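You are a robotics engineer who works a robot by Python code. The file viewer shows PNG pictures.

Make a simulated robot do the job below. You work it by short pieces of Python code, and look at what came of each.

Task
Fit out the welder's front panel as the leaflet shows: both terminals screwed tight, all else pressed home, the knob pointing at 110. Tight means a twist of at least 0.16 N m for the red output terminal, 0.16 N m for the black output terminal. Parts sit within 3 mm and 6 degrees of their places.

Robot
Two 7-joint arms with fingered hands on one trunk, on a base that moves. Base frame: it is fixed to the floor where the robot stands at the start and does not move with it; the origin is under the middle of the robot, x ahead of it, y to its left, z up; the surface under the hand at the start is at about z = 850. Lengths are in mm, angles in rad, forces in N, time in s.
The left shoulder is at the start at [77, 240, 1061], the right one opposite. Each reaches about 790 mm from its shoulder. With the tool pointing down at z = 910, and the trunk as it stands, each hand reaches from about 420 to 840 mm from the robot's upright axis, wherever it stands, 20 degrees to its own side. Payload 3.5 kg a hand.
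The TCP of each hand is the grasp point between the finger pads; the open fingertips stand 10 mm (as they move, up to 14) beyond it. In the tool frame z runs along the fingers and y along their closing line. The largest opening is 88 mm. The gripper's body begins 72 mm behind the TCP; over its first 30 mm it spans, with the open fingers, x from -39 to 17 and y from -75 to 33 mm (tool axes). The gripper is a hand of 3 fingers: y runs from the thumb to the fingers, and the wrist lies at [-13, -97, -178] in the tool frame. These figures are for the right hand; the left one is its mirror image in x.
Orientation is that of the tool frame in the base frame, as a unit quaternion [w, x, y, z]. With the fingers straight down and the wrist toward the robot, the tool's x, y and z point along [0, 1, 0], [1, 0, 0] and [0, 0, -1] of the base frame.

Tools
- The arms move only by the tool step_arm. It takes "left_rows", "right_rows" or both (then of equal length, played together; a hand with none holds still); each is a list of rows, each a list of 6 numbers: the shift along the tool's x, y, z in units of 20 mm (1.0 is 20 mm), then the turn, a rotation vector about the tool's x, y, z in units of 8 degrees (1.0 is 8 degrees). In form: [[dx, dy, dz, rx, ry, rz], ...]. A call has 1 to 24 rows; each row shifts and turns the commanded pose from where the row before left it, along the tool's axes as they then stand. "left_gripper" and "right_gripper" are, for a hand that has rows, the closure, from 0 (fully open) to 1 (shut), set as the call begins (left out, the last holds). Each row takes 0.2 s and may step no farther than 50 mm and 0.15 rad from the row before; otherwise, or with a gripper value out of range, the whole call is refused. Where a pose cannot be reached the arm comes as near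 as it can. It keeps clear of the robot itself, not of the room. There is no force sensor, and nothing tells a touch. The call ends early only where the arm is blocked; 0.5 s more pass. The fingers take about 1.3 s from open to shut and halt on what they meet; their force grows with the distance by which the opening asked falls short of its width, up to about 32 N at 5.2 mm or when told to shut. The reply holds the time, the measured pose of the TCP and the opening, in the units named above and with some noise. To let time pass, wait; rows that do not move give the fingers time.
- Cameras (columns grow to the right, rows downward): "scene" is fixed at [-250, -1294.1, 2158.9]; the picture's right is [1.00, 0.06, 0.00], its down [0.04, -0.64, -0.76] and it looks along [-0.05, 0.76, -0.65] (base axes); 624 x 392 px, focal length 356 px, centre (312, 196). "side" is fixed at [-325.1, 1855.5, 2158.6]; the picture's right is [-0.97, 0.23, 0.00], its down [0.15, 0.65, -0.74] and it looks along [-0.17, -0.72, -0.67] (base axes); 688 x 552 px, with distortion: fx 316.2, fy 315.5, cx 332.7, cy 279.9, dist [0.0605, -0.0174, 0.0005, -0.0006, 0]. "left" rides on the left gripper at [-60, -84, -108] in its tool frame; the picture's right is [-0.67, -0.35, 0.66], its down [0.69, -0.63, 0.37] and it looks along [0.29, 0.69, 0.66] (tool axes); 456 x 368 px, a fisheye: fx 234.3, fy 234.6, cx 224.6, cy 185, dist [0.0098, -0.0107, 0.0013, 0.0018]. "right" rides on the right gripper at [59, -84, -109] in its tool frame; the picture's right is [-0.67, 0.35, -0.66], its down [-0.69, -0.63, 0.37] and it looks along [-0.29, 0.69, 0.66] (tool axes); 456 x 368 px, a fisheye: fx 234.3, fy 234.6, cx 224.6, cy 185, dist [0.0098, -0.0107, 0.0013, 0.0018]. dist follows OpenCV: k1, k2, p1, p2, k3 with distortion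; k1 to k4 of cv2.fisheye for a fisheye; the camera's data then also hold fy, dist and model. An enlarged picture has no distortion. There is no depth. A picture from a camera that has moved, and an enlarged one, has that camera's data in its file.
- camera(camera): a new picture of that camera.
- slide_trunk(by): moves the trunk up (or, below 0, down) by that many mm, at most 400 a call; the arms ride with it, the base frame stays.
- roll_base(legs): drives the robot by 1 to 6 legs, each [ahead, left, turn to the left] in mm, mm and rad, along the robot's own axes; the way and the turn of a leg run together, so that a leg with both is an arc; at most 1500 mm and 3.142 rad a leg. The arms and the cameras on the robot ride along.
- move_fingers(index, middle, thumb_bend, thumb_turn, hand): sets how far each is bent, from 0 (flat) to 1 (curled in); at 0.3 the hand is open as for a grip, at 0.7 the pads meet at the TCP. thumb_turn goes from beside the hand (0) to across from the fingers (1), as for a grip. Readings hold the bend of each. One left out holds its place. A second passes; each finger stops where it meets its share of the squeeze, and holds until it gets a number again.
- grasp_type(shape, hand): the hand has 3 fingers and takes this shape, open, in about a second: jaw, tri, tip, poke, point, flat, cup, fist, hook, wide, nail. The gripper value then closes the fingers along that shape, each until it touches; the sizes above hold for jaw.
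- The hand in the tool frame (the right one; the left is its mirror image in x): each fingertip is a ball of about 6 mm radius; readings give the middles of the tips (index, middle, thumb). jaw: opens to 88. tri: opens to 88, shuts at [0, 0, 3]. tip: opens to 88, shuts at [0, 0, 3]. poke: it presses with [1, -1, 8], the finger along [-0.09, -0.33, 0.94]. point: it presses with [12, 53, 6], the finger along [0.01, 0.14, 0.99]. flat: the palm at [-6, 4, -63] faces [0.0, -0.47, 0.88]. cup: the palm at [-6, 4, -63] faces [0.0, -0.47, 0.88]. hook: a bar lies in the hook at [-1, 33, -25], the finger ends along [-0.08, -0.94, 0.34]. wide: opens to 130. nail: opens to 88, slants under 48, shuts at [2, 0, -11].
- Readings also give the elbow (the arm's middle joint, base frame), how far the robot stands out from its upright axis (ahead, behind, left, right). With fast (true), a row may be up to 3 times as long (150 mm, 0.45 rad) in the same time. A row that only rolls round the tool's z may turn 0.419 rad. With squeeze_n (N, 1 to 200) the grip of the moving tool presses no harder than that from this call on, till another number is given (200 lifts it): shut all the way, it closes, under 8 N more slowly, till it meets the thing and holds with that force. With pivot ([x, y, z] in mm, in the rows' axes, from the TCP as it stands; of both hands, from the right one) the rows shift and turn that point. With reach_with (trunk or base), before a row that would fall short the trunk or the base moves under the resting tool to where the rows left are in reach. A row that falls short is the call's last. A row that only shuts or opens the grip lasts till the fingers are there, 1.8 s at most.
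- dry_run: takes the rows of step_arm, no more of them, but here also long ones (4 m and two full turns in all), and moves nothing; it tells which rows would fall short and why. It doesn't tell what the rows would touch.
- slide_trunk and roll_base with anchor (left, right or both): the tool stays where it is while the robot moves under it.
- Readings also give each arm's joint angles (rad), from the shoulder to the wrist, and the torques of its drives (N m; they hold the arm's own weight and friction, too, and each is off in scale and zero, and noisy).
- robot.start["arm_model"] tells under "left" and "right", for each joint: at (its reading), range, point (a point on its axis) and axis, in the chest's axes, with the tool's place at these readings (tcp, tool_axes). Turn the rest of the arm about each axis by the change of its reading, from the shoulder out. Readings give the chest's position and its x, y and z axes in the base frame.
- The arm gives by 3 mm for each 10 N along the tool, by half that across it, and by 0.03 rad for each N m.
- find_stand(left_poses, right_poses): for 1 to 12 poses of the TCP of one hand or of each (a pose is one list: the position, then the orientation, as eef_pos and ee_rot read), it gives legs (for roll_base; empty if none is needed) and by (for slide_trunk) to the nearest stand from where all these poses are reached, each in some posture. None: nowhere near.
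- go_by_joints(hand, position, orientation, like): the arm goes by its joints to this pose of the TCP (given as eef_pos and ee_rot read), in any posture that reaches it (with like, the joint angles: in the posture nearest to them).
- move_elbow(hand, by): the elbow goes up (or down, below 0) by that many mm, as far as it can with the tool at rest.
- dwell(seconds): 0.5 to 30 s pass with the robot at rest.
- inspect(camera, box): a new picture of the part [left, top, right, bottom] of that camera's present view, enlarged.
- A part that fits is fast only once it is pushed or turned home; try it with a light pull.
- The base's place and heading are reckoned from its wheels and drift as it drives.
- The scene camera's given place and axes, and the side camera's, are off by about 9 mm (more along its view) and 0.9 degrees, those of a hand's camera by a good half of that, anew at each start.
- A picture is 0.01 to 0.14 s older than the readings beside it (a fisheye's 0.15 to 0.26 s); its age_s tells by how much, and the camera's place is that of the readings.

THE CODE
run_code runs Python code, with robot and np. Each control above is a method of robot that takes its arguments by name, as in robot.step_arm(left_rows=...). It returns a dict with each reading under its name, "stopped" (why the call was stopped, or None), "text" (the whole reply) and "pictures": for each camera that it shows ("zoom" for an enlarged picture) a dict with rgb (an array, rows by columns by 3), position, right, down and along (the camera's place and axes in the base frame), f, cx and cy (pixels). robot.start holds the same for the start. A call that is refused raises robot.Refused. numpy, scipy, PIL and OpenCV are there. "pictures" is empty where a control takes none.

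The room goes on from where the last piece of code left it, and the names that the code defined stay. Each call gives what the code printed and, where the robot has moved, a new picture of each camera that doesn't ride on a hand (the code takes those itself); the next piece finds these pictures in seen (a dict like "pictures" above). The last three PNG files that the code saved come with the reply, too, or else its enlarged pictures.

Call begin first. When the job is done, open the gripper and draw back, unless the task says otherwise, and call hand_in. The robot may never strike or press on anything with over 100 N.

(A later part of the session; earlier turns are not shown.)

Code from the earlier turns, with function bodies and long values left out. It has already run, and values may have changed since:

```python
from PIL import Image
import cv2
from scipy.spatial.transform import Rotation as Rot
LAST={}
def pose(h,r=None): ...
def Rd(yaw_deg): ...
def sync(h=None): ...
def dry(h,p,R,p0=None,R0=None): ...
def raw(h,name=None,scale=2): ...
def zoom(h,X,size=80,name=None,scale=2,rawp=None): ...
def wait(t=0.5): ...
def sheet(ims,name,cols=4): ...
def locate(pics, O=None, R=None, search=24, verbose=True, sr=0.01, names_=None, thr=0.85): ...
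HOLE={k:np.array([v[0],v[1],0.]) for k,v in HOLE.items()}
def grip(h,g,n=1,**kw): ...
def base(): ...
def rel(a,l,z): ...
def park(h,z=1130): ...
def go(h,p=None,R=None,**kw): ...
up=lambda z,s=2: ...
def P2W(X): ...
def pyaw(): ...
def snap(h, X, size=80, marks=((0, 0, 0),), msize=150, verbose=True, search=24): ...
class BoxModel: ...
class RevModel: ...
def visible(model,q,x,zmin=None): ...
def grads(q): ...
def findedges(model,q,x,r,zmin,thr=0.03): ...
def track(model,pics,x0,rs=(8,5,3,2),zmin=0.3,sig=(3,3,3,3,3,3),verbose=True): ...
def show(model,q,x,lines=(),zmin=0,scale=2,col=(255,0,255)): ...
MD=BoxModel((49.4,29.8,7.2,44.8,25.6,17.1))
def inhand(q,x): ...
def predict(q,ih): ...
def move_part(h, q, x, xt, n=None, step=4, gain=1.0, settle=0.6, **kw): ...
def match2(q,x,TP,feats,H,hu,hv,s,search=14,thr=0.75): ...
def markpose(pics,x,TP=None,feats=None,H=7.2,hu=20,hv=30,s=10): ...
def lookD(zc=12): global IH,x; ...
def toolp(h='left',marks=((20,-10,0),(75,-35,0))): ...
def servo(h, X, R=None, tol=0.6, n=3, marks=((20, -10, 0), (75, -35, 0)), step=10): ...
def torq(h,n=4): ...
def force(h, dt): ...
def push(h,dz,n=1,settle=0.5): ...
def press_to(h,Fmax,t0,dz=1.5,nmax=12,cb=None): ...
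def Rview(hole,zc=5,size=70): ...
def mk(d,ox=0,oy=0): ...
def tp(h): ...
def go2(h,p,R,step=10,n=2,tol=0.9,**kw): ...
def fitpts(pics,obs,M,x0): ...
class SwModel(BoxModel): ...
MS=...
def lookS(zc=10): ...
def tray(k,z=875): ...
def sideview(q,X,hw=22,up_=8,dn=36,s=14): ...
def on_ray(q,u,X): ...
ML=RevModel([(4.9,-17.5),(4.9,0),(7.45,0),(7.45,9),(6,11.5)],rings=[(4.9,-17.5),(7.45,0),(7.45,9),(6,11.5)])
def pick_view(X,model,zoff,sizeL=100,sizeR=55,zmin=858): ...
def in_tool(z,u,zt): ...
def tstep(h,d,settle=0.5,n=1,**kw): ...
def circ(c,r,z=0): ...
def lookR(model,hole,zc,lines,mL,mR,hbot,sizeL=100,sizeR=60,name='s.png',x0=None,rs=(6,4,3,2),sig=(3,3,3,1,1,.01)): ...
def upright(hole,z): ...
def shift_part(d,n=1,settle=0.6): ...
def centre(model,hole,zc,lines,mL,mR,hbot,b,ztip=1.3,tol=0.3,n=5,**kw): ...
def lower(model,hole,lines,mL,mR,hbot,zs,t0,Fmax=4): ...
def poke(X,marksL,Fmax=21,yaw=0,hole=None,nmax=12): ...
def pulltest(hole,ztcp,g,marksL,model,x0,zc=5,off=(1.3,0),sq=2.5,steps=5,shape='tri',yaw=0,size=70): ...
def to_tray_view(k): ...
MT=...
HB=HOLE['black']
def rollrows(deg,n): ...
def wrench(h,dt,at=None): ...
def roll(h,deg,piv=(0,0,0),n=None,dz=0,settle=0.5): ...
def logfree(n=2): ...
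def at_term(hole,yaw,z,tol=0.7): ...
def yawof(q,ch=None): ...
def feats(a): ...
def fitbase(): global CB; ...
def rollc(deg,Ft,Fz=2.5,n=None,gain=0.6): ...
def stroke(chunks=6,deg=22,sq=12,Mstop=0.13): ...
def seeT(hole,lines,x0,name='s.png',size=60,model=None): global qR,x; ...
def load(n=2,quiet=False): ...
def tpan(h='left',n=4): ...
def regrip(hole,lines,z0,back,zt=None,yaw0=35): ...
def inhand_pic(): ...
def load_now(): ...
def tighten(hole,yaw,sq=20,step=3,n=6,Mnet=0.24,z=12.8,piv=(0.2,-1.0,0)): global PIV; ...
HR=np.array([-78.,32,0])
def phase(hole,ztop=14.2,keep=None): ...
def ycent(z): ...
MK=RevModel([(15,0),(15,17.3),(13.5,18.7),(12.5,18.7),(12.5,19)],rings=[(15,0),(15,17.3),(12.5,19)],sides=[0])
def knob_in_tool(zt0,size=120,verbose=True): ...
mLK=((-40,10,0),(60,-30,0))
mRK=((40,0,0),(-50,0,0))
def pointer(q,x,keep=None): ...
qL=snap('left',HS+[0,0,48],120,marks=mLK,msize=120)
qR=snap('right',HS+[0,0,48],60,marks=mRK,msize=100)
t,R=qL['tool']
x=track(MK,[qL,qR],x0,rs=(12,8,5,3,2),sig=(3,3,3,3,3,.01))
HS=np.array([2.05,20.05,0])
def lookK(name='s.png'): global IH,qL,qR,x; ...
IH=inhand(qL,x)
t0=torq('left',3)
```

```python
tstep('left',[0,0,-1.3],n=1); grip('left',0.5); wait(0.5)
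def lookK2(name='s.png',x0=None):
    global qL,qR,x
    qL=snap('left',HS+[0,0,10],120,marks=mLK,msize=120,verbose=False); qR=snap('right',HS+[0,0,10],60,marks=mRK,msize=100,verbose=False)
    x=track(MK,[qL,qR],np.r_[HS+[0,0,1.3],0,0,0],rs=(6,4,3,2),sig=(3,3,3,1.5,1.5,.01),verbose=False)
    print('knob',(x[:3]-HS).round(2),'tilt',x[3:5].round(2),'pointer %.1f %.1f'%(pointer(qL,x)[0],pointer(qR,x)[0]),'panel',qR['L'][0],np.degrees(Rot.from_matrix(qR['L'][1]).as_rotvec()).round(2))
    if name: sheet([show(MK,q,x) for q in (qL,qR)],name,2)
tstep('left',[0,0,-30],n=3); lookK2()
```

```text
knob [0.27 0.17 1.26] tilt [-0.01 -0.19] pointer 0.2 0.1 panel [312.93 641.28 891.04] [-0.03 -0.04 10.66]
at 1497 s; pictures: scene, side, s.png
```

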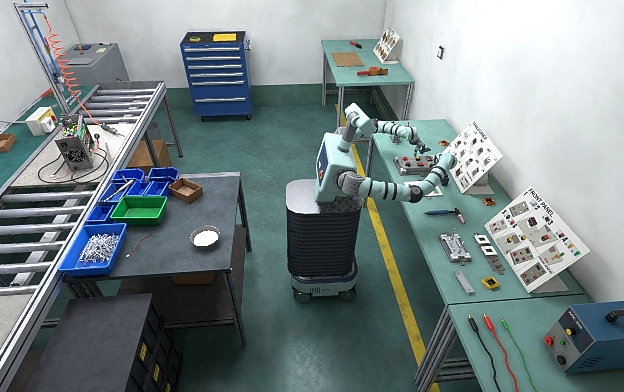

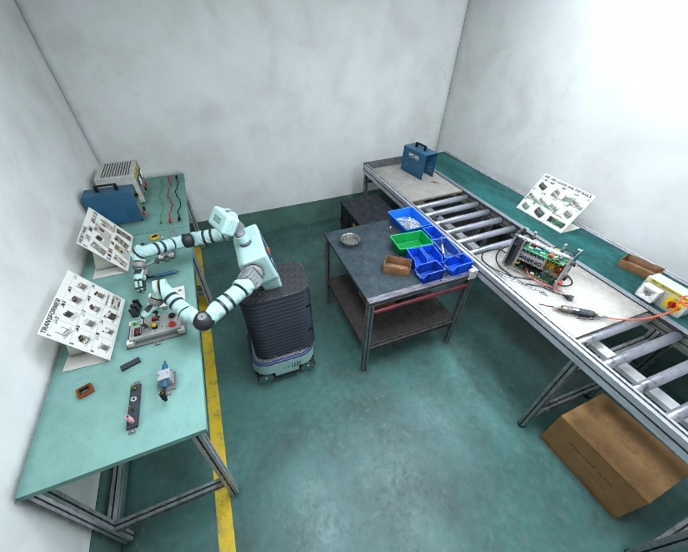

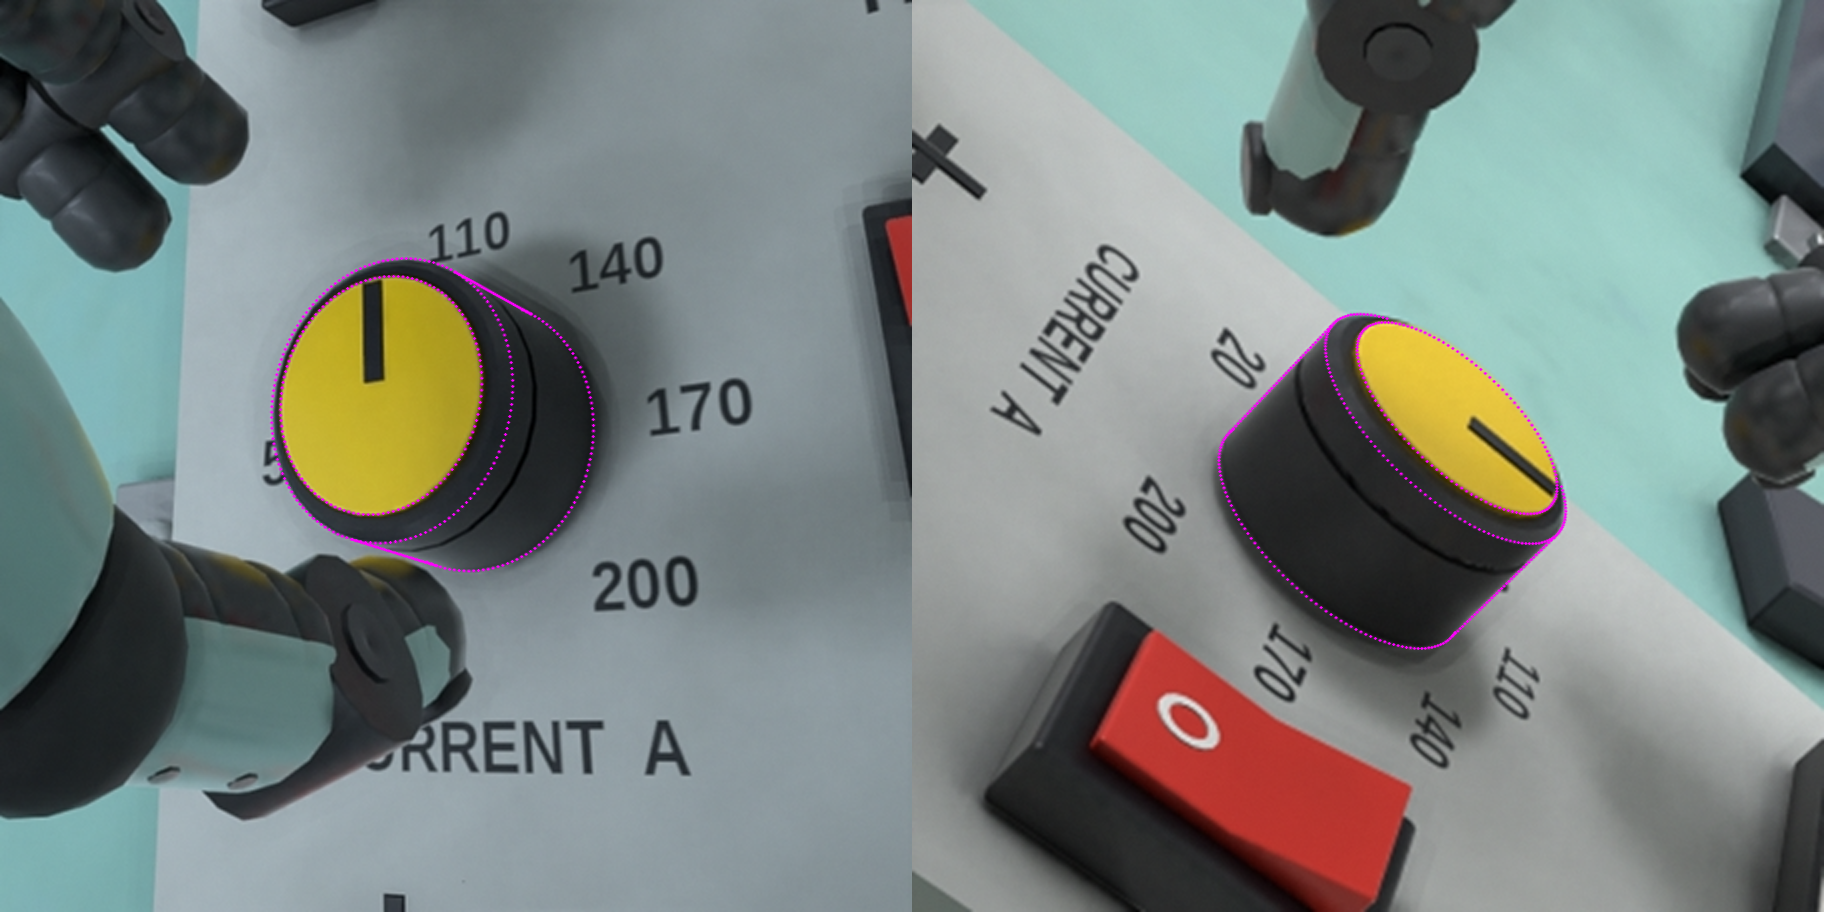

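```python
tstep('left',[0,0,-25],n=2); roll('left',22,(0,0,0))
qa,qb=poke(HS+[0,0,20.3],((-45,0,0),(60,-30,0)),Fmax=22,yaw=10,nmax=13)
for q in (qa,qb):
    xx=track(MK,[q],np.r_[HS+[0.2,0.15,1.3],0,0,0],rs=(6,4,3,2),sig=(.001,.001,3,.001,.001,.001),verbose=False); print(xx[2],q['L'][0],np.degrees(Rot.from_matrix(q['L'][1]).as_rotvec()).round(2))
sheet([up(qa,2),up(qb,2)],'s.png',2)
```

```text
servo left over [ 0.25  0.28 -0.19] 0.29
servo left over [-0.34  0.25  0.51] 0.13
1.8 F [ 0.26  0.01 -0.02] [-2.3  0.3  2.3] [309.4 662.7 918.7]
3.6 F [ 0.16  0.53 -1.82] [-1.7  0.7  3. ] [309.6 661.7 917.4]
5.4 F [-0.88 -1.27 -4.44] [-1.9  0.8  1.9] [309.8 661.8 916.6]
7.2 F [-1.7   0.83 -9.  ] [-2.   1.7  3.2] [307.8 661.7 917.2]
9.0 F [ -0.66   0.21 -12.15] [-2.   1.7  3.2] [307.6 661.3 917.9]
10.8 F [ -1.55  -0.37 -14.17] [-2.3  0.6  2.9] [307.7 661.3 918. ]
12.6 F [ -4.58  -1.82 -16.76] [-1.8 -1.2  1.8] [309.3 663.4 915.8]
14.4 F [ -5.34  -2.85 -20.53] [-1.8 -1.2  1.8] [309.2 663.3 915.7]
16.2 F [ -3.09   0.1  -23.49] [-2.3  0.8  2.4] [309.  663.4 917.3]
1.2632465914371709 [312.91 641.51 890.84] [-0.04 -0.03 10.65]
1.290946655207477 [313.15 641.71 890.81] [-0.   -0.07 10.7 ]
at 1524 s; pictures: scene, side, s.png
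```

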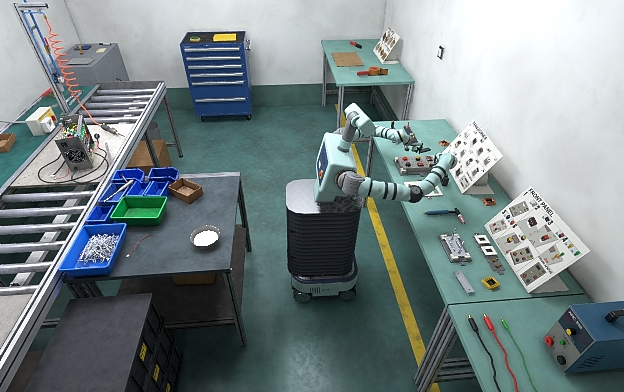

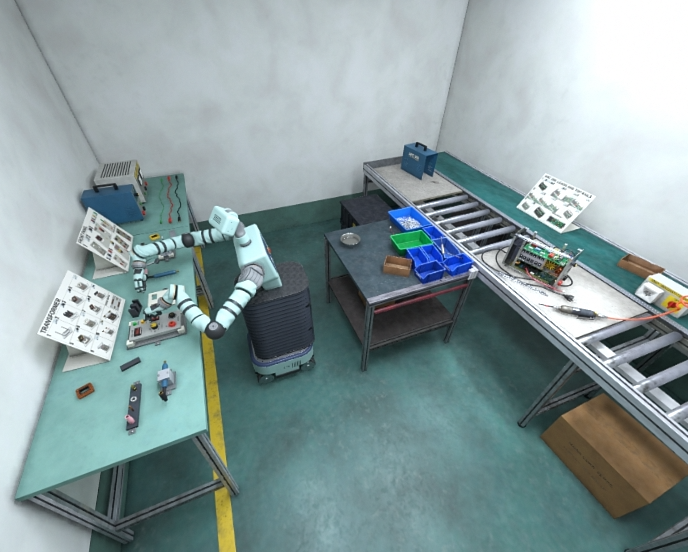

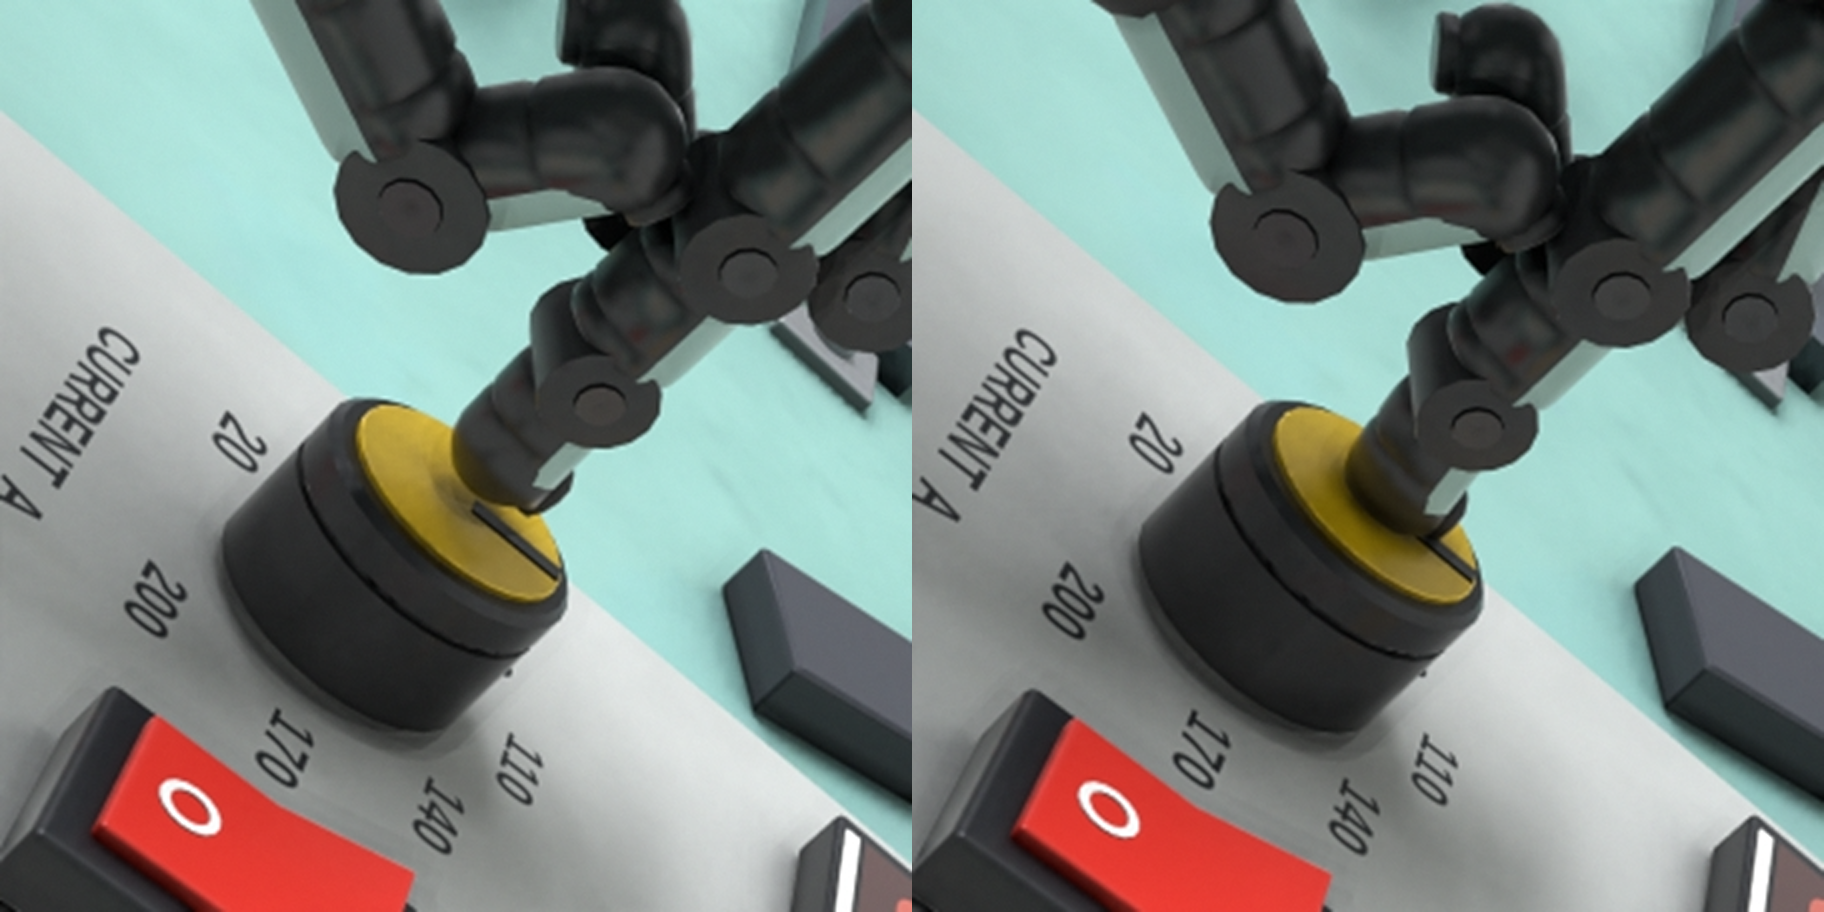

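```python
tstep('left',R.T@np.zeros(3),n=1) if False else None
go('left',pose('left')[0]+[0,0,20],Rd(pyaw()+15))
pulltest(HS,16.0,0.48,((-45,0,0),(60,-30,0)),MK,np.r_[HS+[0.2,0.15,1.3],0,0,0],zc=10,off=(1.0,0.3),sq=4,steps=4,yaw=15,size=60)
lookK2('a.png')
```

```text
left at [308.6 662.9 961.1] err [-2.1  0.  -0.7] [ 0.41  0.01 -0.27] w 0.0
servo left over [ 0.27 -0.05 -0.36] 0.35
servo left over [-1.06 -0.22 -1.14] 0.35
servo left over [-0.39 -0.67 -0.43] 0.27
w 22.1 F shut [ 0.15 -0.07  0.62]
before [0.07 0.15 1.32] [313.77 641.78 890.99] [ 0.03 -0.08 10.74]
lift 1.1 F [-0.61 -0.36  2.48] part [0.18 0.15 1.31] panel tilt 0.13 w 21.8
lift 2.2 F [-0.97 -0.38  2.56] part [0.21 0.15 1.32] panel tilt 0.44 w 21.8
knob [0.26 0.1  1.27] tilt [-0.09 -0.32] pointer 0.2 -0.3 panel [313.68 641.77 891.03] [ 0.03 -0.07 10.75]
at 1550 s; pictures: scene, side, s.png, a.png
```

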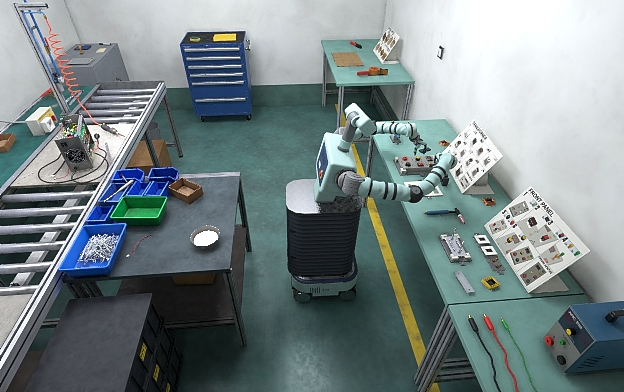

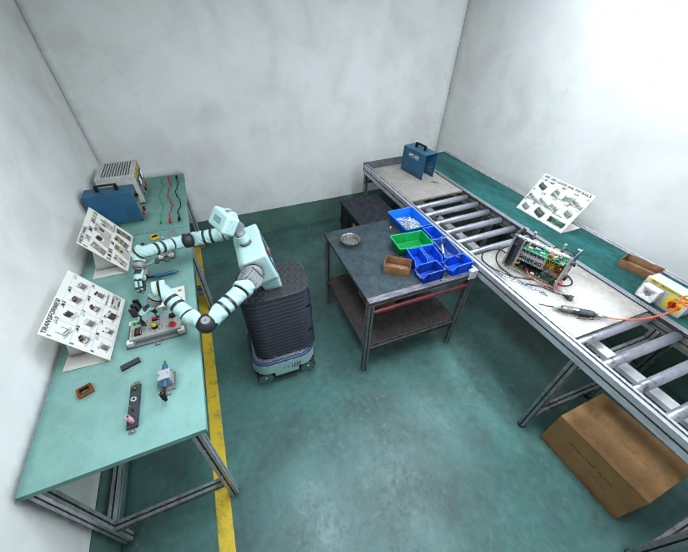

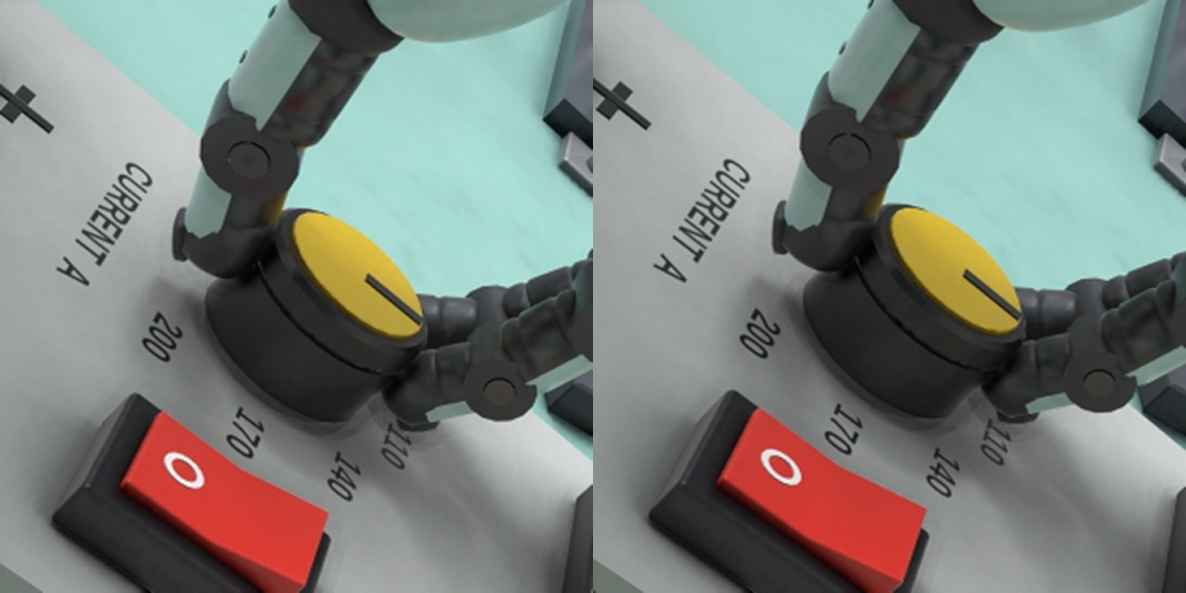

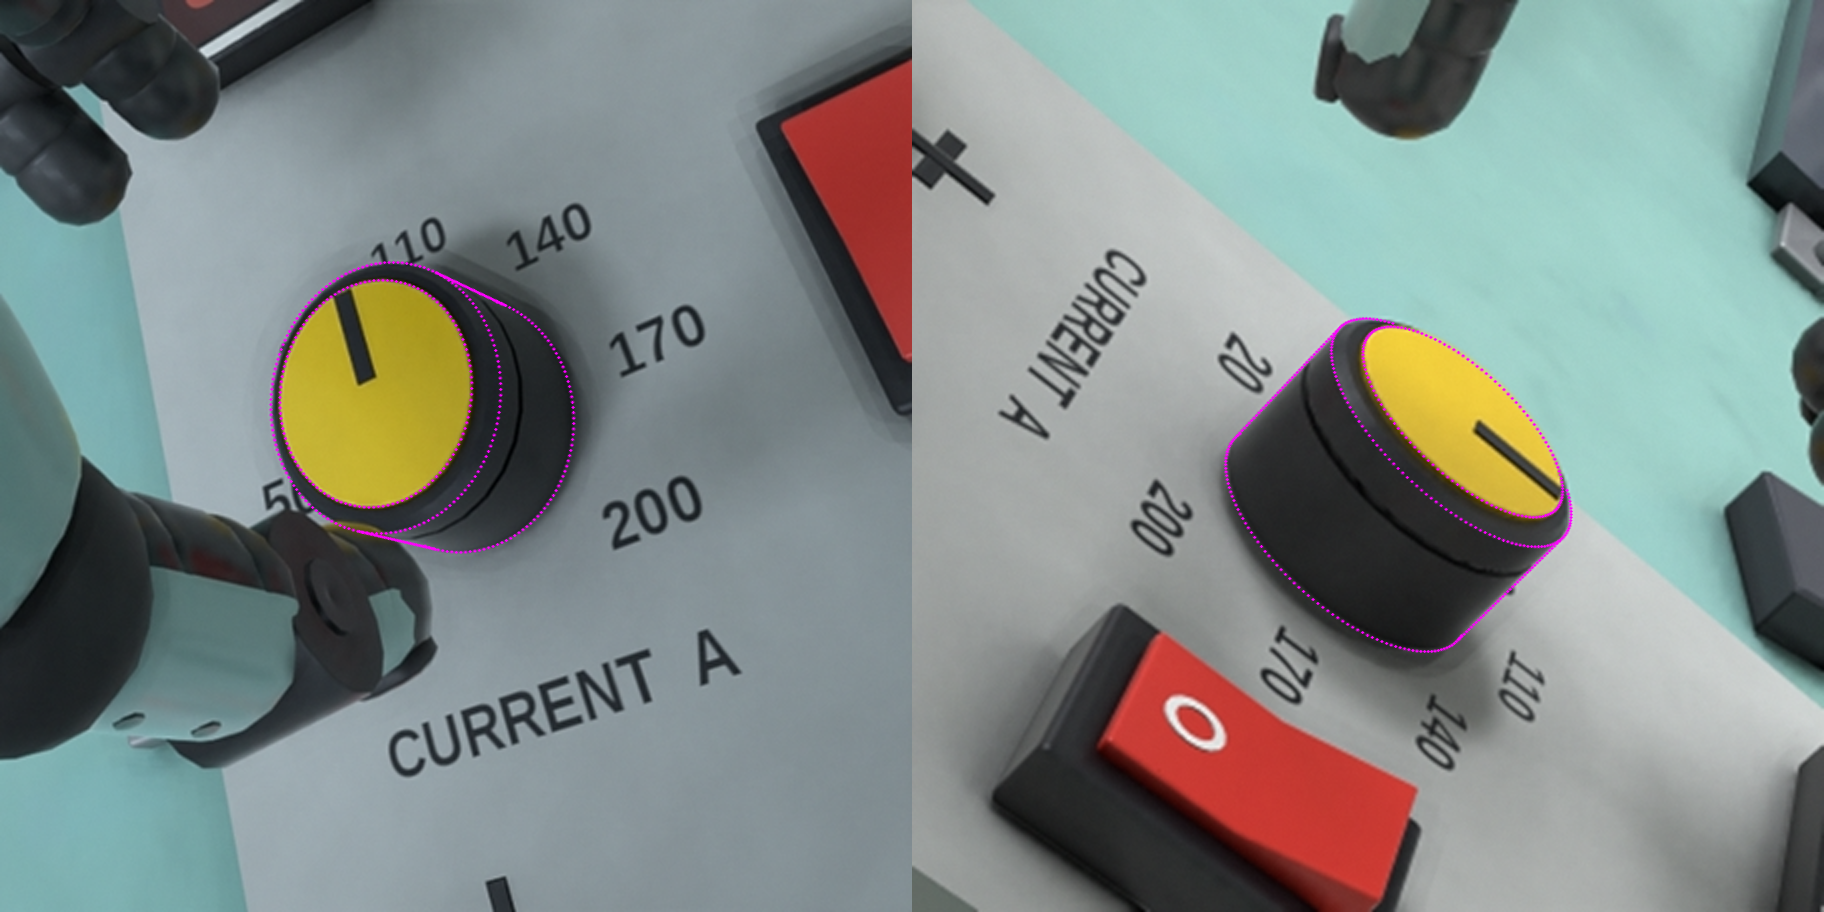

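```python
go('left',P2W([-10,75,110]),Rd(pyaw()+20),step=20); wait(0.6)
rp=raw('left')
ws=[zoom('left',P2W(m),130,rawp=rp) for m in ((-70,0,0),(0,0,0),(75,0,0))]
L=locate(ws,sr=0.002,thr=0.8)
ov=zoom('left',P2W((0,0,0)),260,rawp=rp)
Image.fromarray(cv2.resize(ov['rgb'],None,fx=2,fy=2,interpolation=cv2.INTER_CUBIC)).save('a.png')
parts={'disp':(MD,HOLE['disp']),'switch':(MS,HOLE['switch']),'green':(ML,HOLE['green']),'yellow':(ML,HOLE['yellow']),'black':(MT,HB),'red':(MT,HR),'knob':(MK,HS)}
ims=[]
for k,(m,h) in parts.items():
    h=np.r_[np.array(h,float)[:2],0]
    a=snap('left',h+[0,0,6],60,marks=((-70,0,0),(60,-10,0)),msize=130,verbose=False); b=snap('right',h+[0,0,6],60,marks=mRK,msize=100,verbose=False)
    z0={'black':-0.7,'red':-0.7,'knob':1.3}.get(k,0)
    xx=track(m,[a,b],np.r_[h+[0,0,z0],0,0,0],rs=(5,3,2),sig=(3,3,3,2,2,2 if k in('disp','switch') else .01),verbose=False)
    print(k,(xx[:3]-h).round(2),xx[3:].round(2)); ims+=[show(m,a,xx,scale=1),show(m,b,xx,scale=1)]
    if k=='knob': print('pointer',pointer(a,xx)[0],pointer(b,xx)[0])
print('panel',b['L'][0],np.degrees(Rot.from_matrix(b['L'][1]).as_rotvec()))
sheet(ims,'s.png',4)
```

```text
left at [ 289.7  714.1 1000.8] err [ 0.43 -0.12 -0.02] [ 0.09 -0.31 -0.08] w 45.2
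marks 26 rms 0.62 O [312.05 641.84 888.86] rot [ 0.26 -0.08 10.79]
disp [0.13 0.06 0.54] [-0.07  1.66 -0.3 ]
switch [0.09 0.09 0.22] [-0.53  0.8  -0.27]
green [ 0.22  0.01 -0.36] [-0.66  1.29 -0.  ]
yellow [ 0.23  0.06 -0.22] [-0.33  0.59 -0.  ]
black [ 0.03  0.17 -1.17] [ 0.1   0.16 -0.  ]
red [-0.22 -0.04 -1.03] [-0.32  1.04  0.  ]
knob [0.18 0.12 1.24] [-0.09 -0.14 -0.  ]
pointer 0.4331960075063633 0.19338937887902627
panel [313.87 641.69 890.92] [ 0.03 -0.08 10.74]
at 1552 s; pictures: scene, side, a.png, s.png
```

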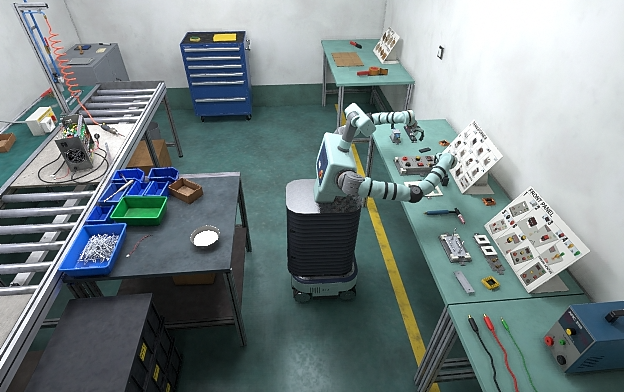

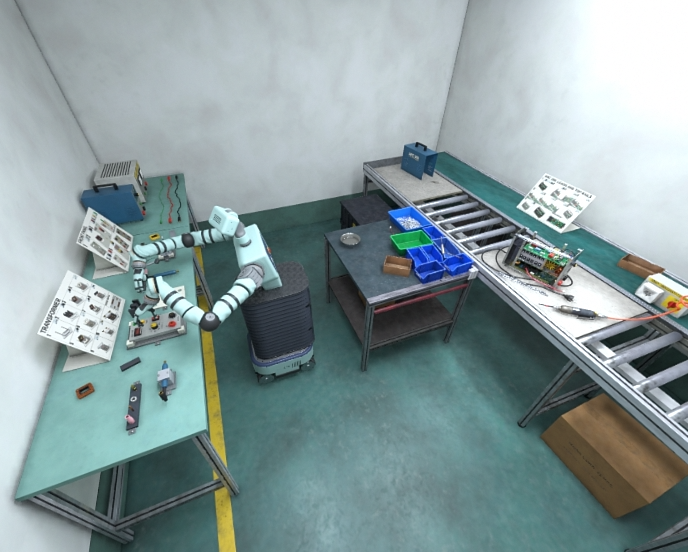

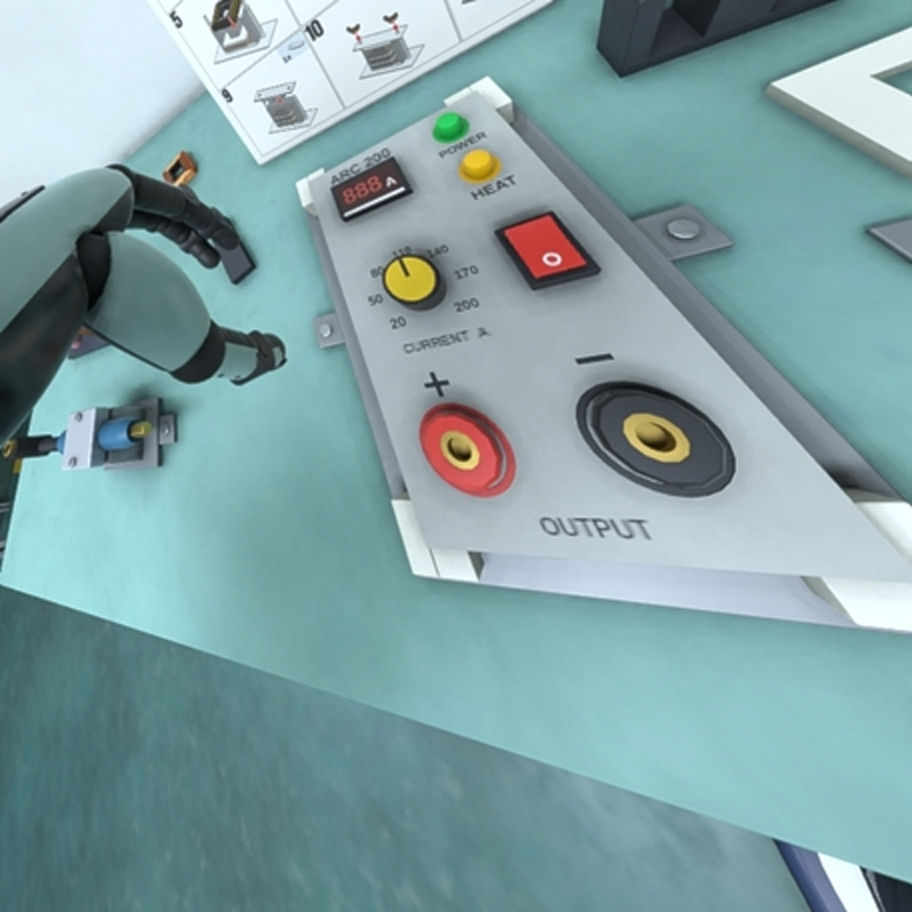

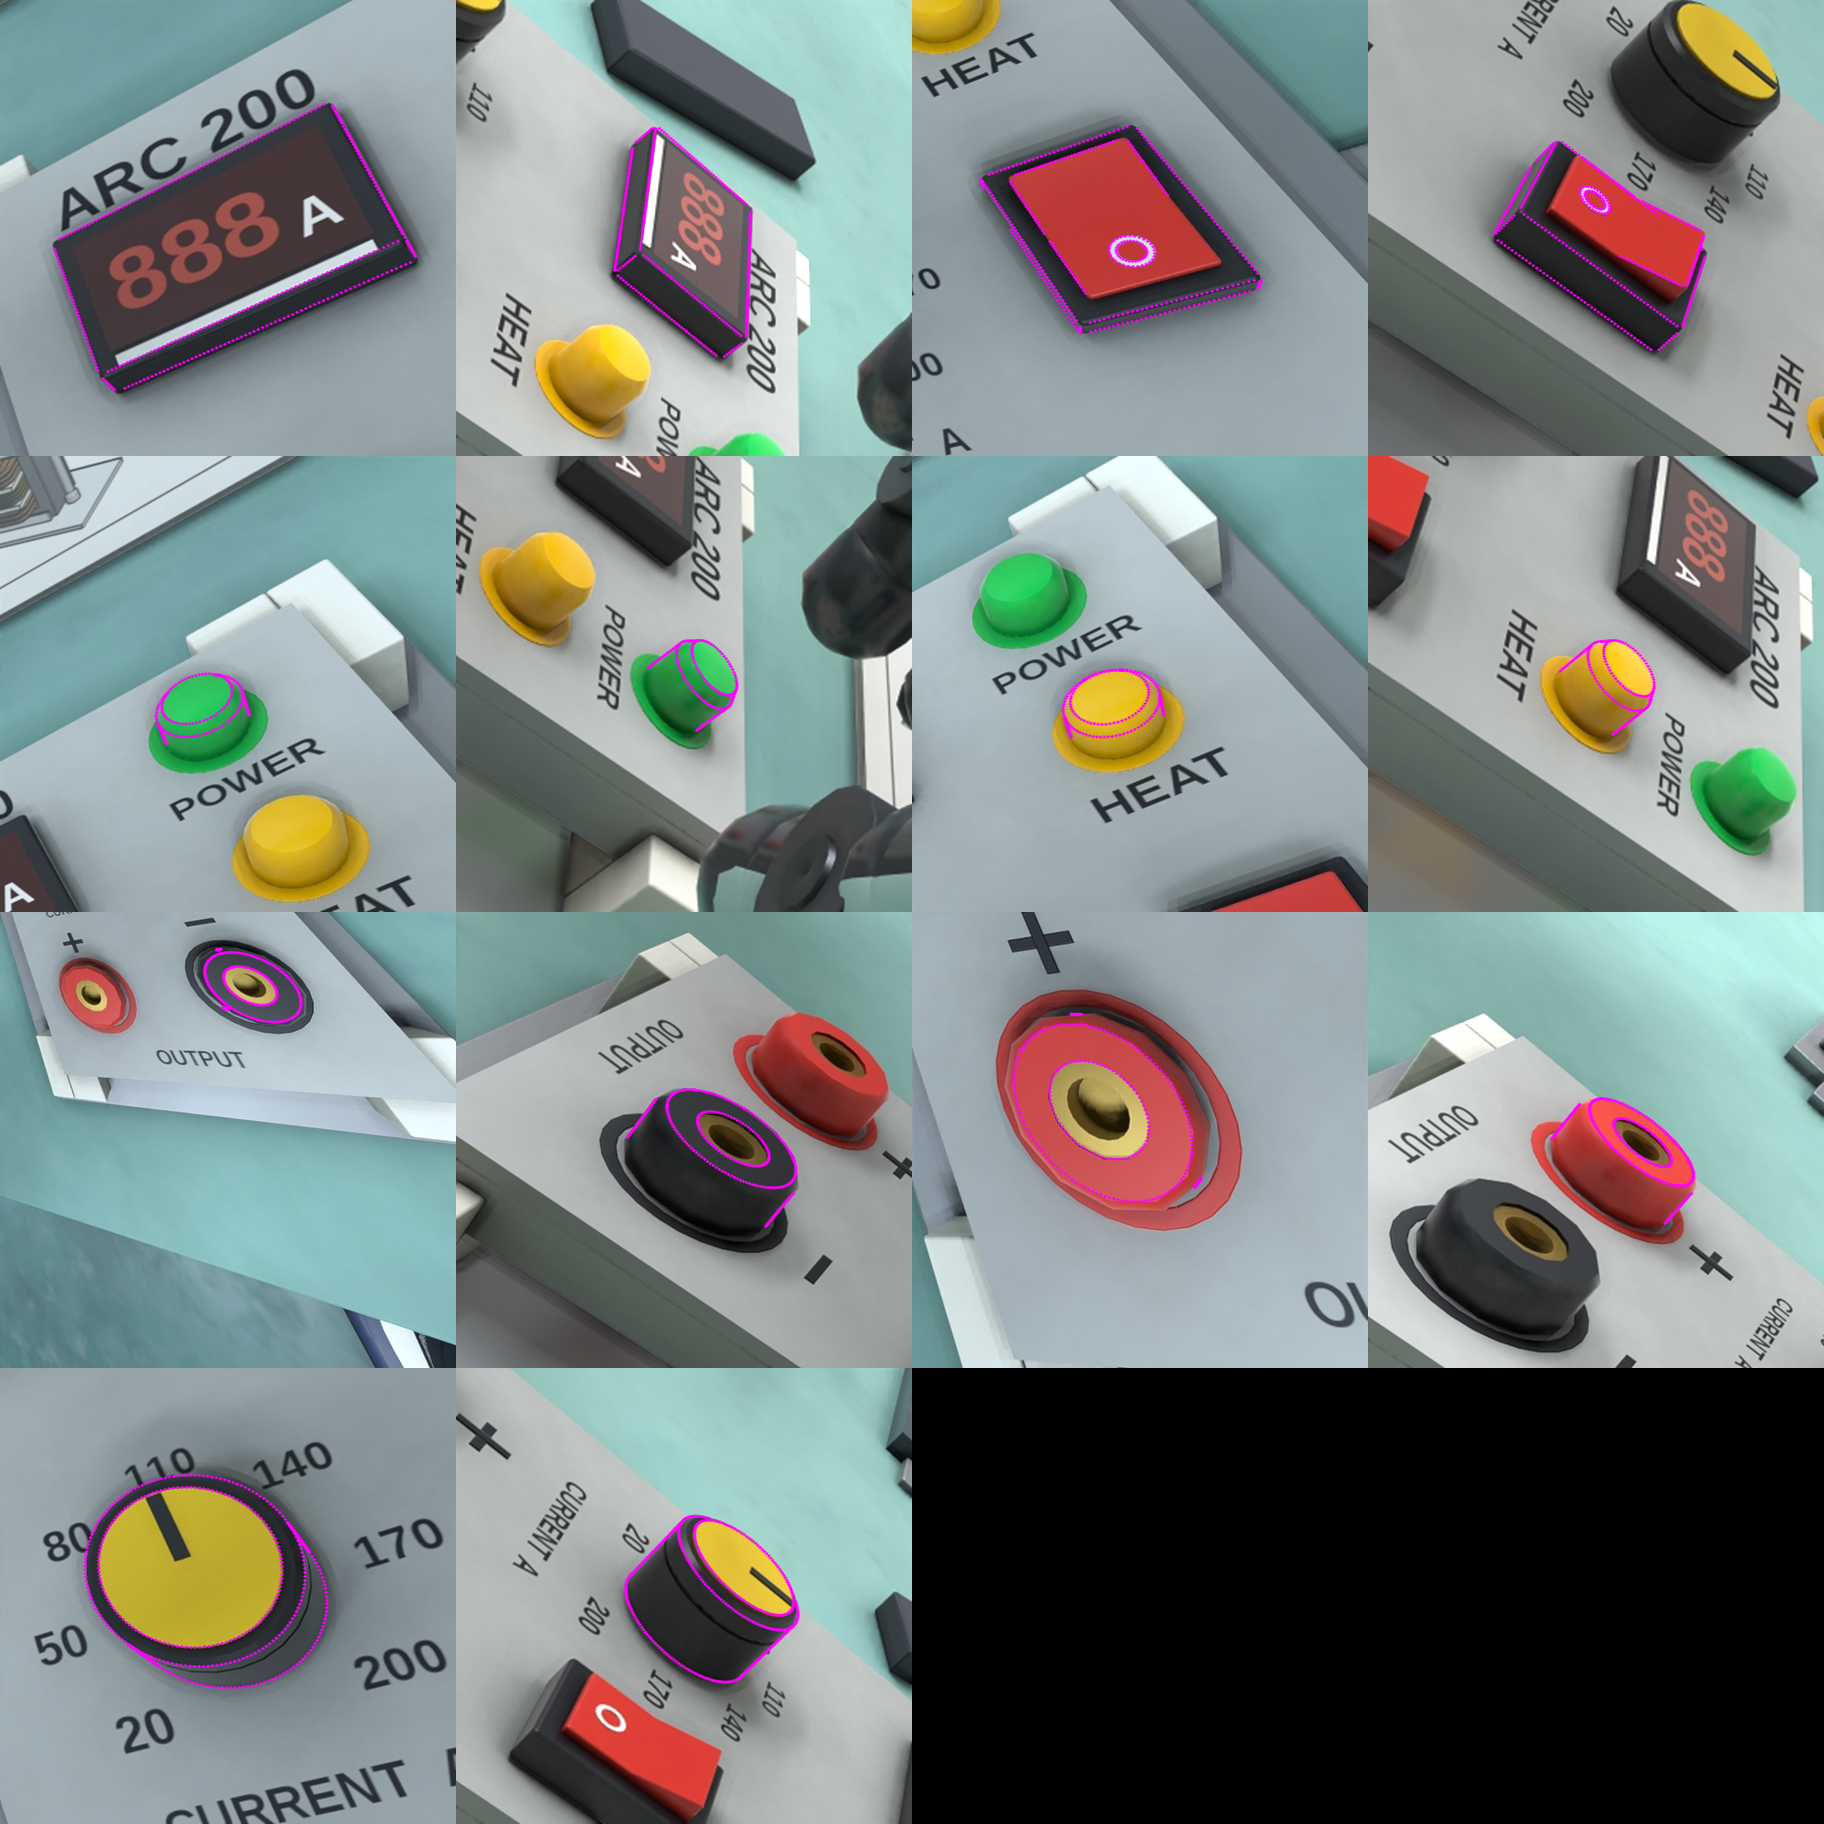

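```python
sync()
go('right',pose('right')[0]+[-40,-60,80],quiet=True)
sync(); print(dry('right',rel(450,-230,1130),Rd(base()[1]+10))['text'][:100]); park('right')
go('left',pose('left')[0]+[-30,0,50],quiet=True)
sync(); print(dry('left',rel(450,230,1130),Rd(base()[1]-10))['text'][:100]); park('left')
grip('left',0.0,squeeze_n=200); grip('right',0.0); wait(1.0)
print(LAST['left_width'],LAST['right_width'],pose('left')[0],pose('right')[0])
z1=robot.inspect(camera='scene',box=[478,180,598,300])['pictures']['zoom']['rgb']
z2=robot.inspect(camera='side',box=[110,275,215,400])['pictures']['zoom']['rgb']
zl=zoom('left',P2W((0,0,0)),170)['rgb']
sheet([cv2.resize(z1,None,fx=1.6,fy=1.6,interpolation=cv2.INTER_CUBIC),cv2.resize(zl,None,fx=2,fy=2,interpolation=cv2.INTER_CUBIC)],'s.png',2); Image.fromarray(z2).save('a.png')
```

```text
every row is in reach
right fingertips at the last pose, as now bent (base frame): [[241.0, 194.0, 1
right at [ 230.1  181.8 1132.8] err [ 1.98 -3.48  2.8 ] [0.16 0.03 0.16] w 17.1
    [2.044, 1.602, -1.037, 2.107, 2.293, -1.813, 1.443] [41.0, -109.7, 1199.5]
every row is in reach
left fingertips at the last pose, as now bent (base frame): [[181.0, 631.0, 11
left at [ 152.1  638.8 1132.2] err [0.89 0.09 2.2 ] [-0.16  0.32 -0.19] w 45.0
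    [1.581, 1.417, -0.424, 2.082, 2.402, -2.232, 1.674] [-71.9, 849.9, 1140.3]
79.5 84.6 [ 151.8  638.8 1132.6] [ 230.1  181.9 1132.8]
at 1567 s; pictures: scene, side, s.png, a.png
```

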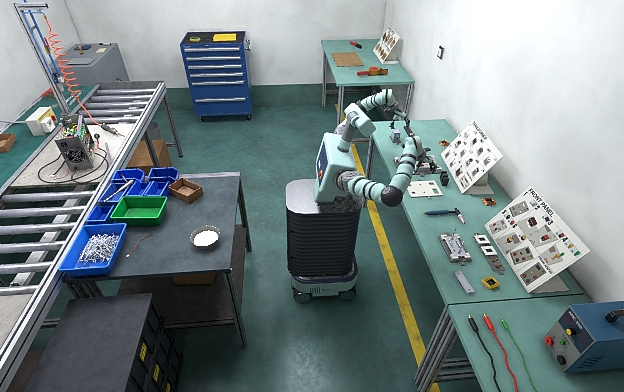

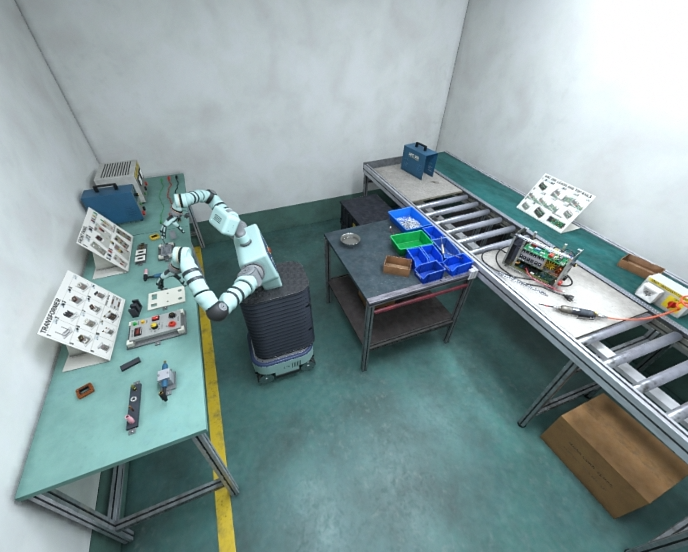

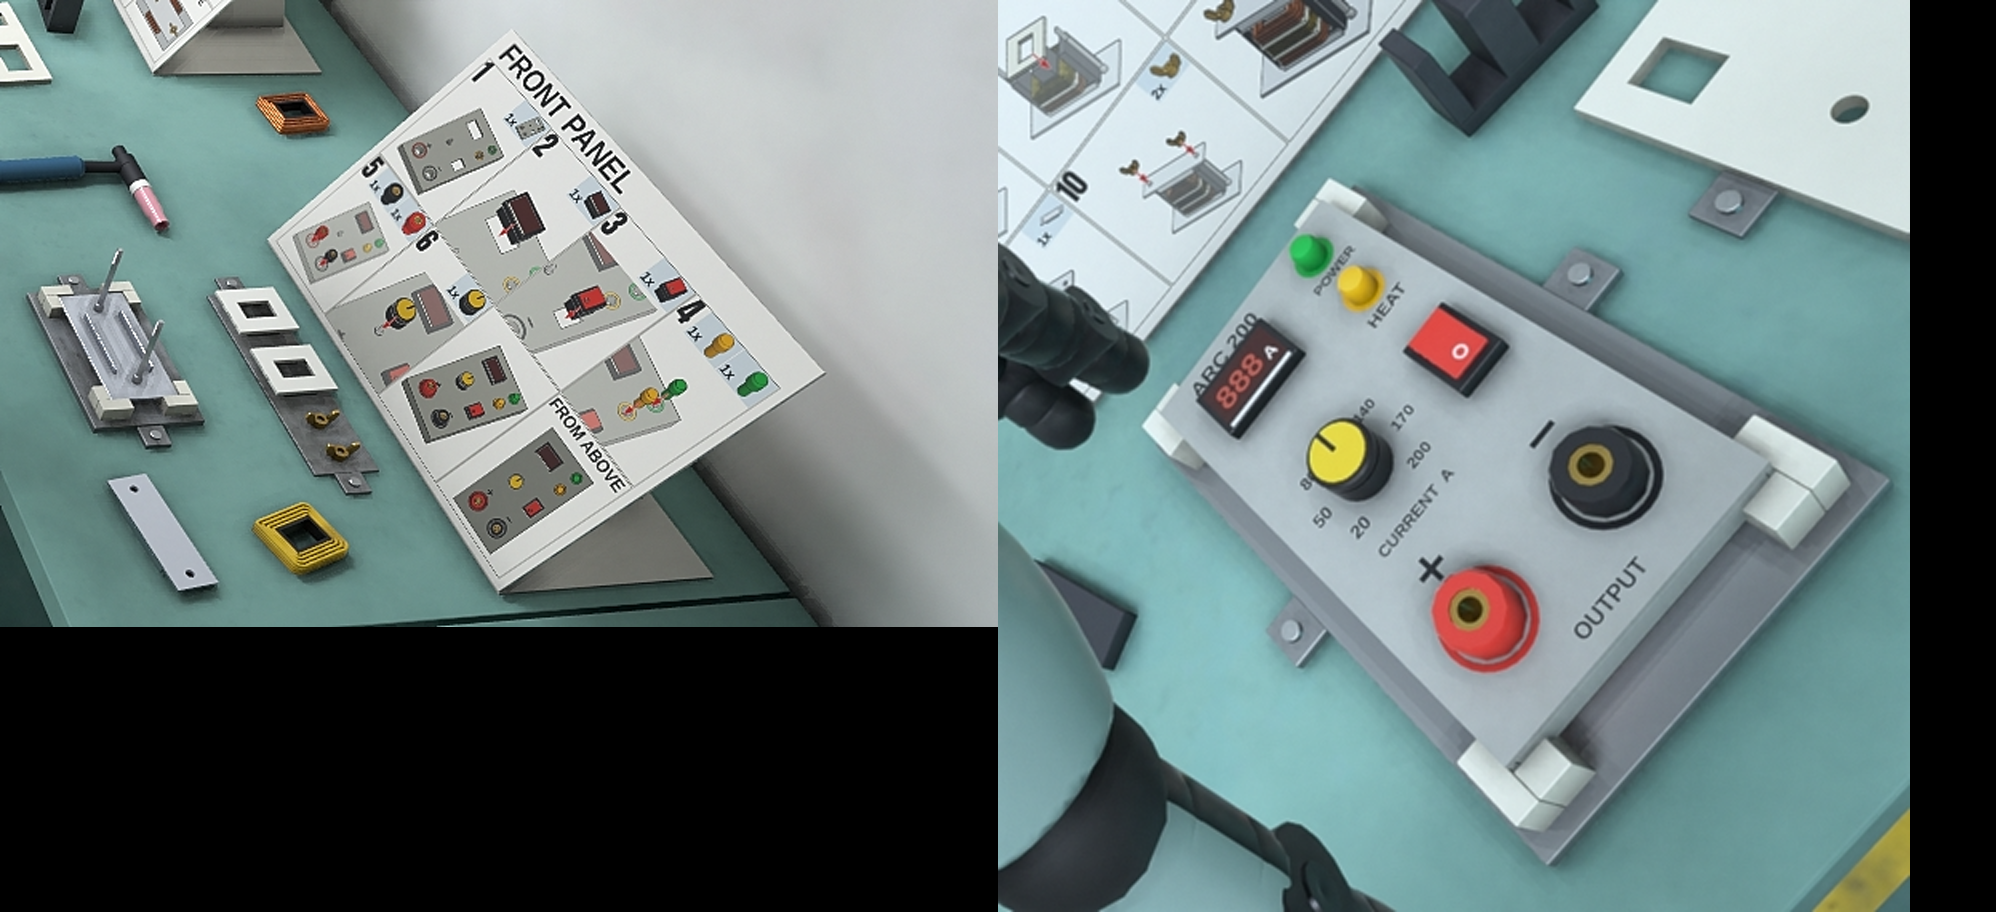

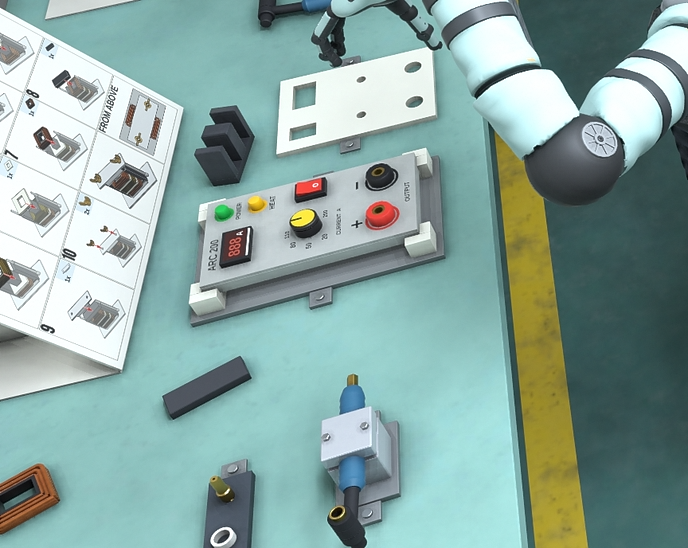

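Request:
hand_in()

```text
Handed in.
```

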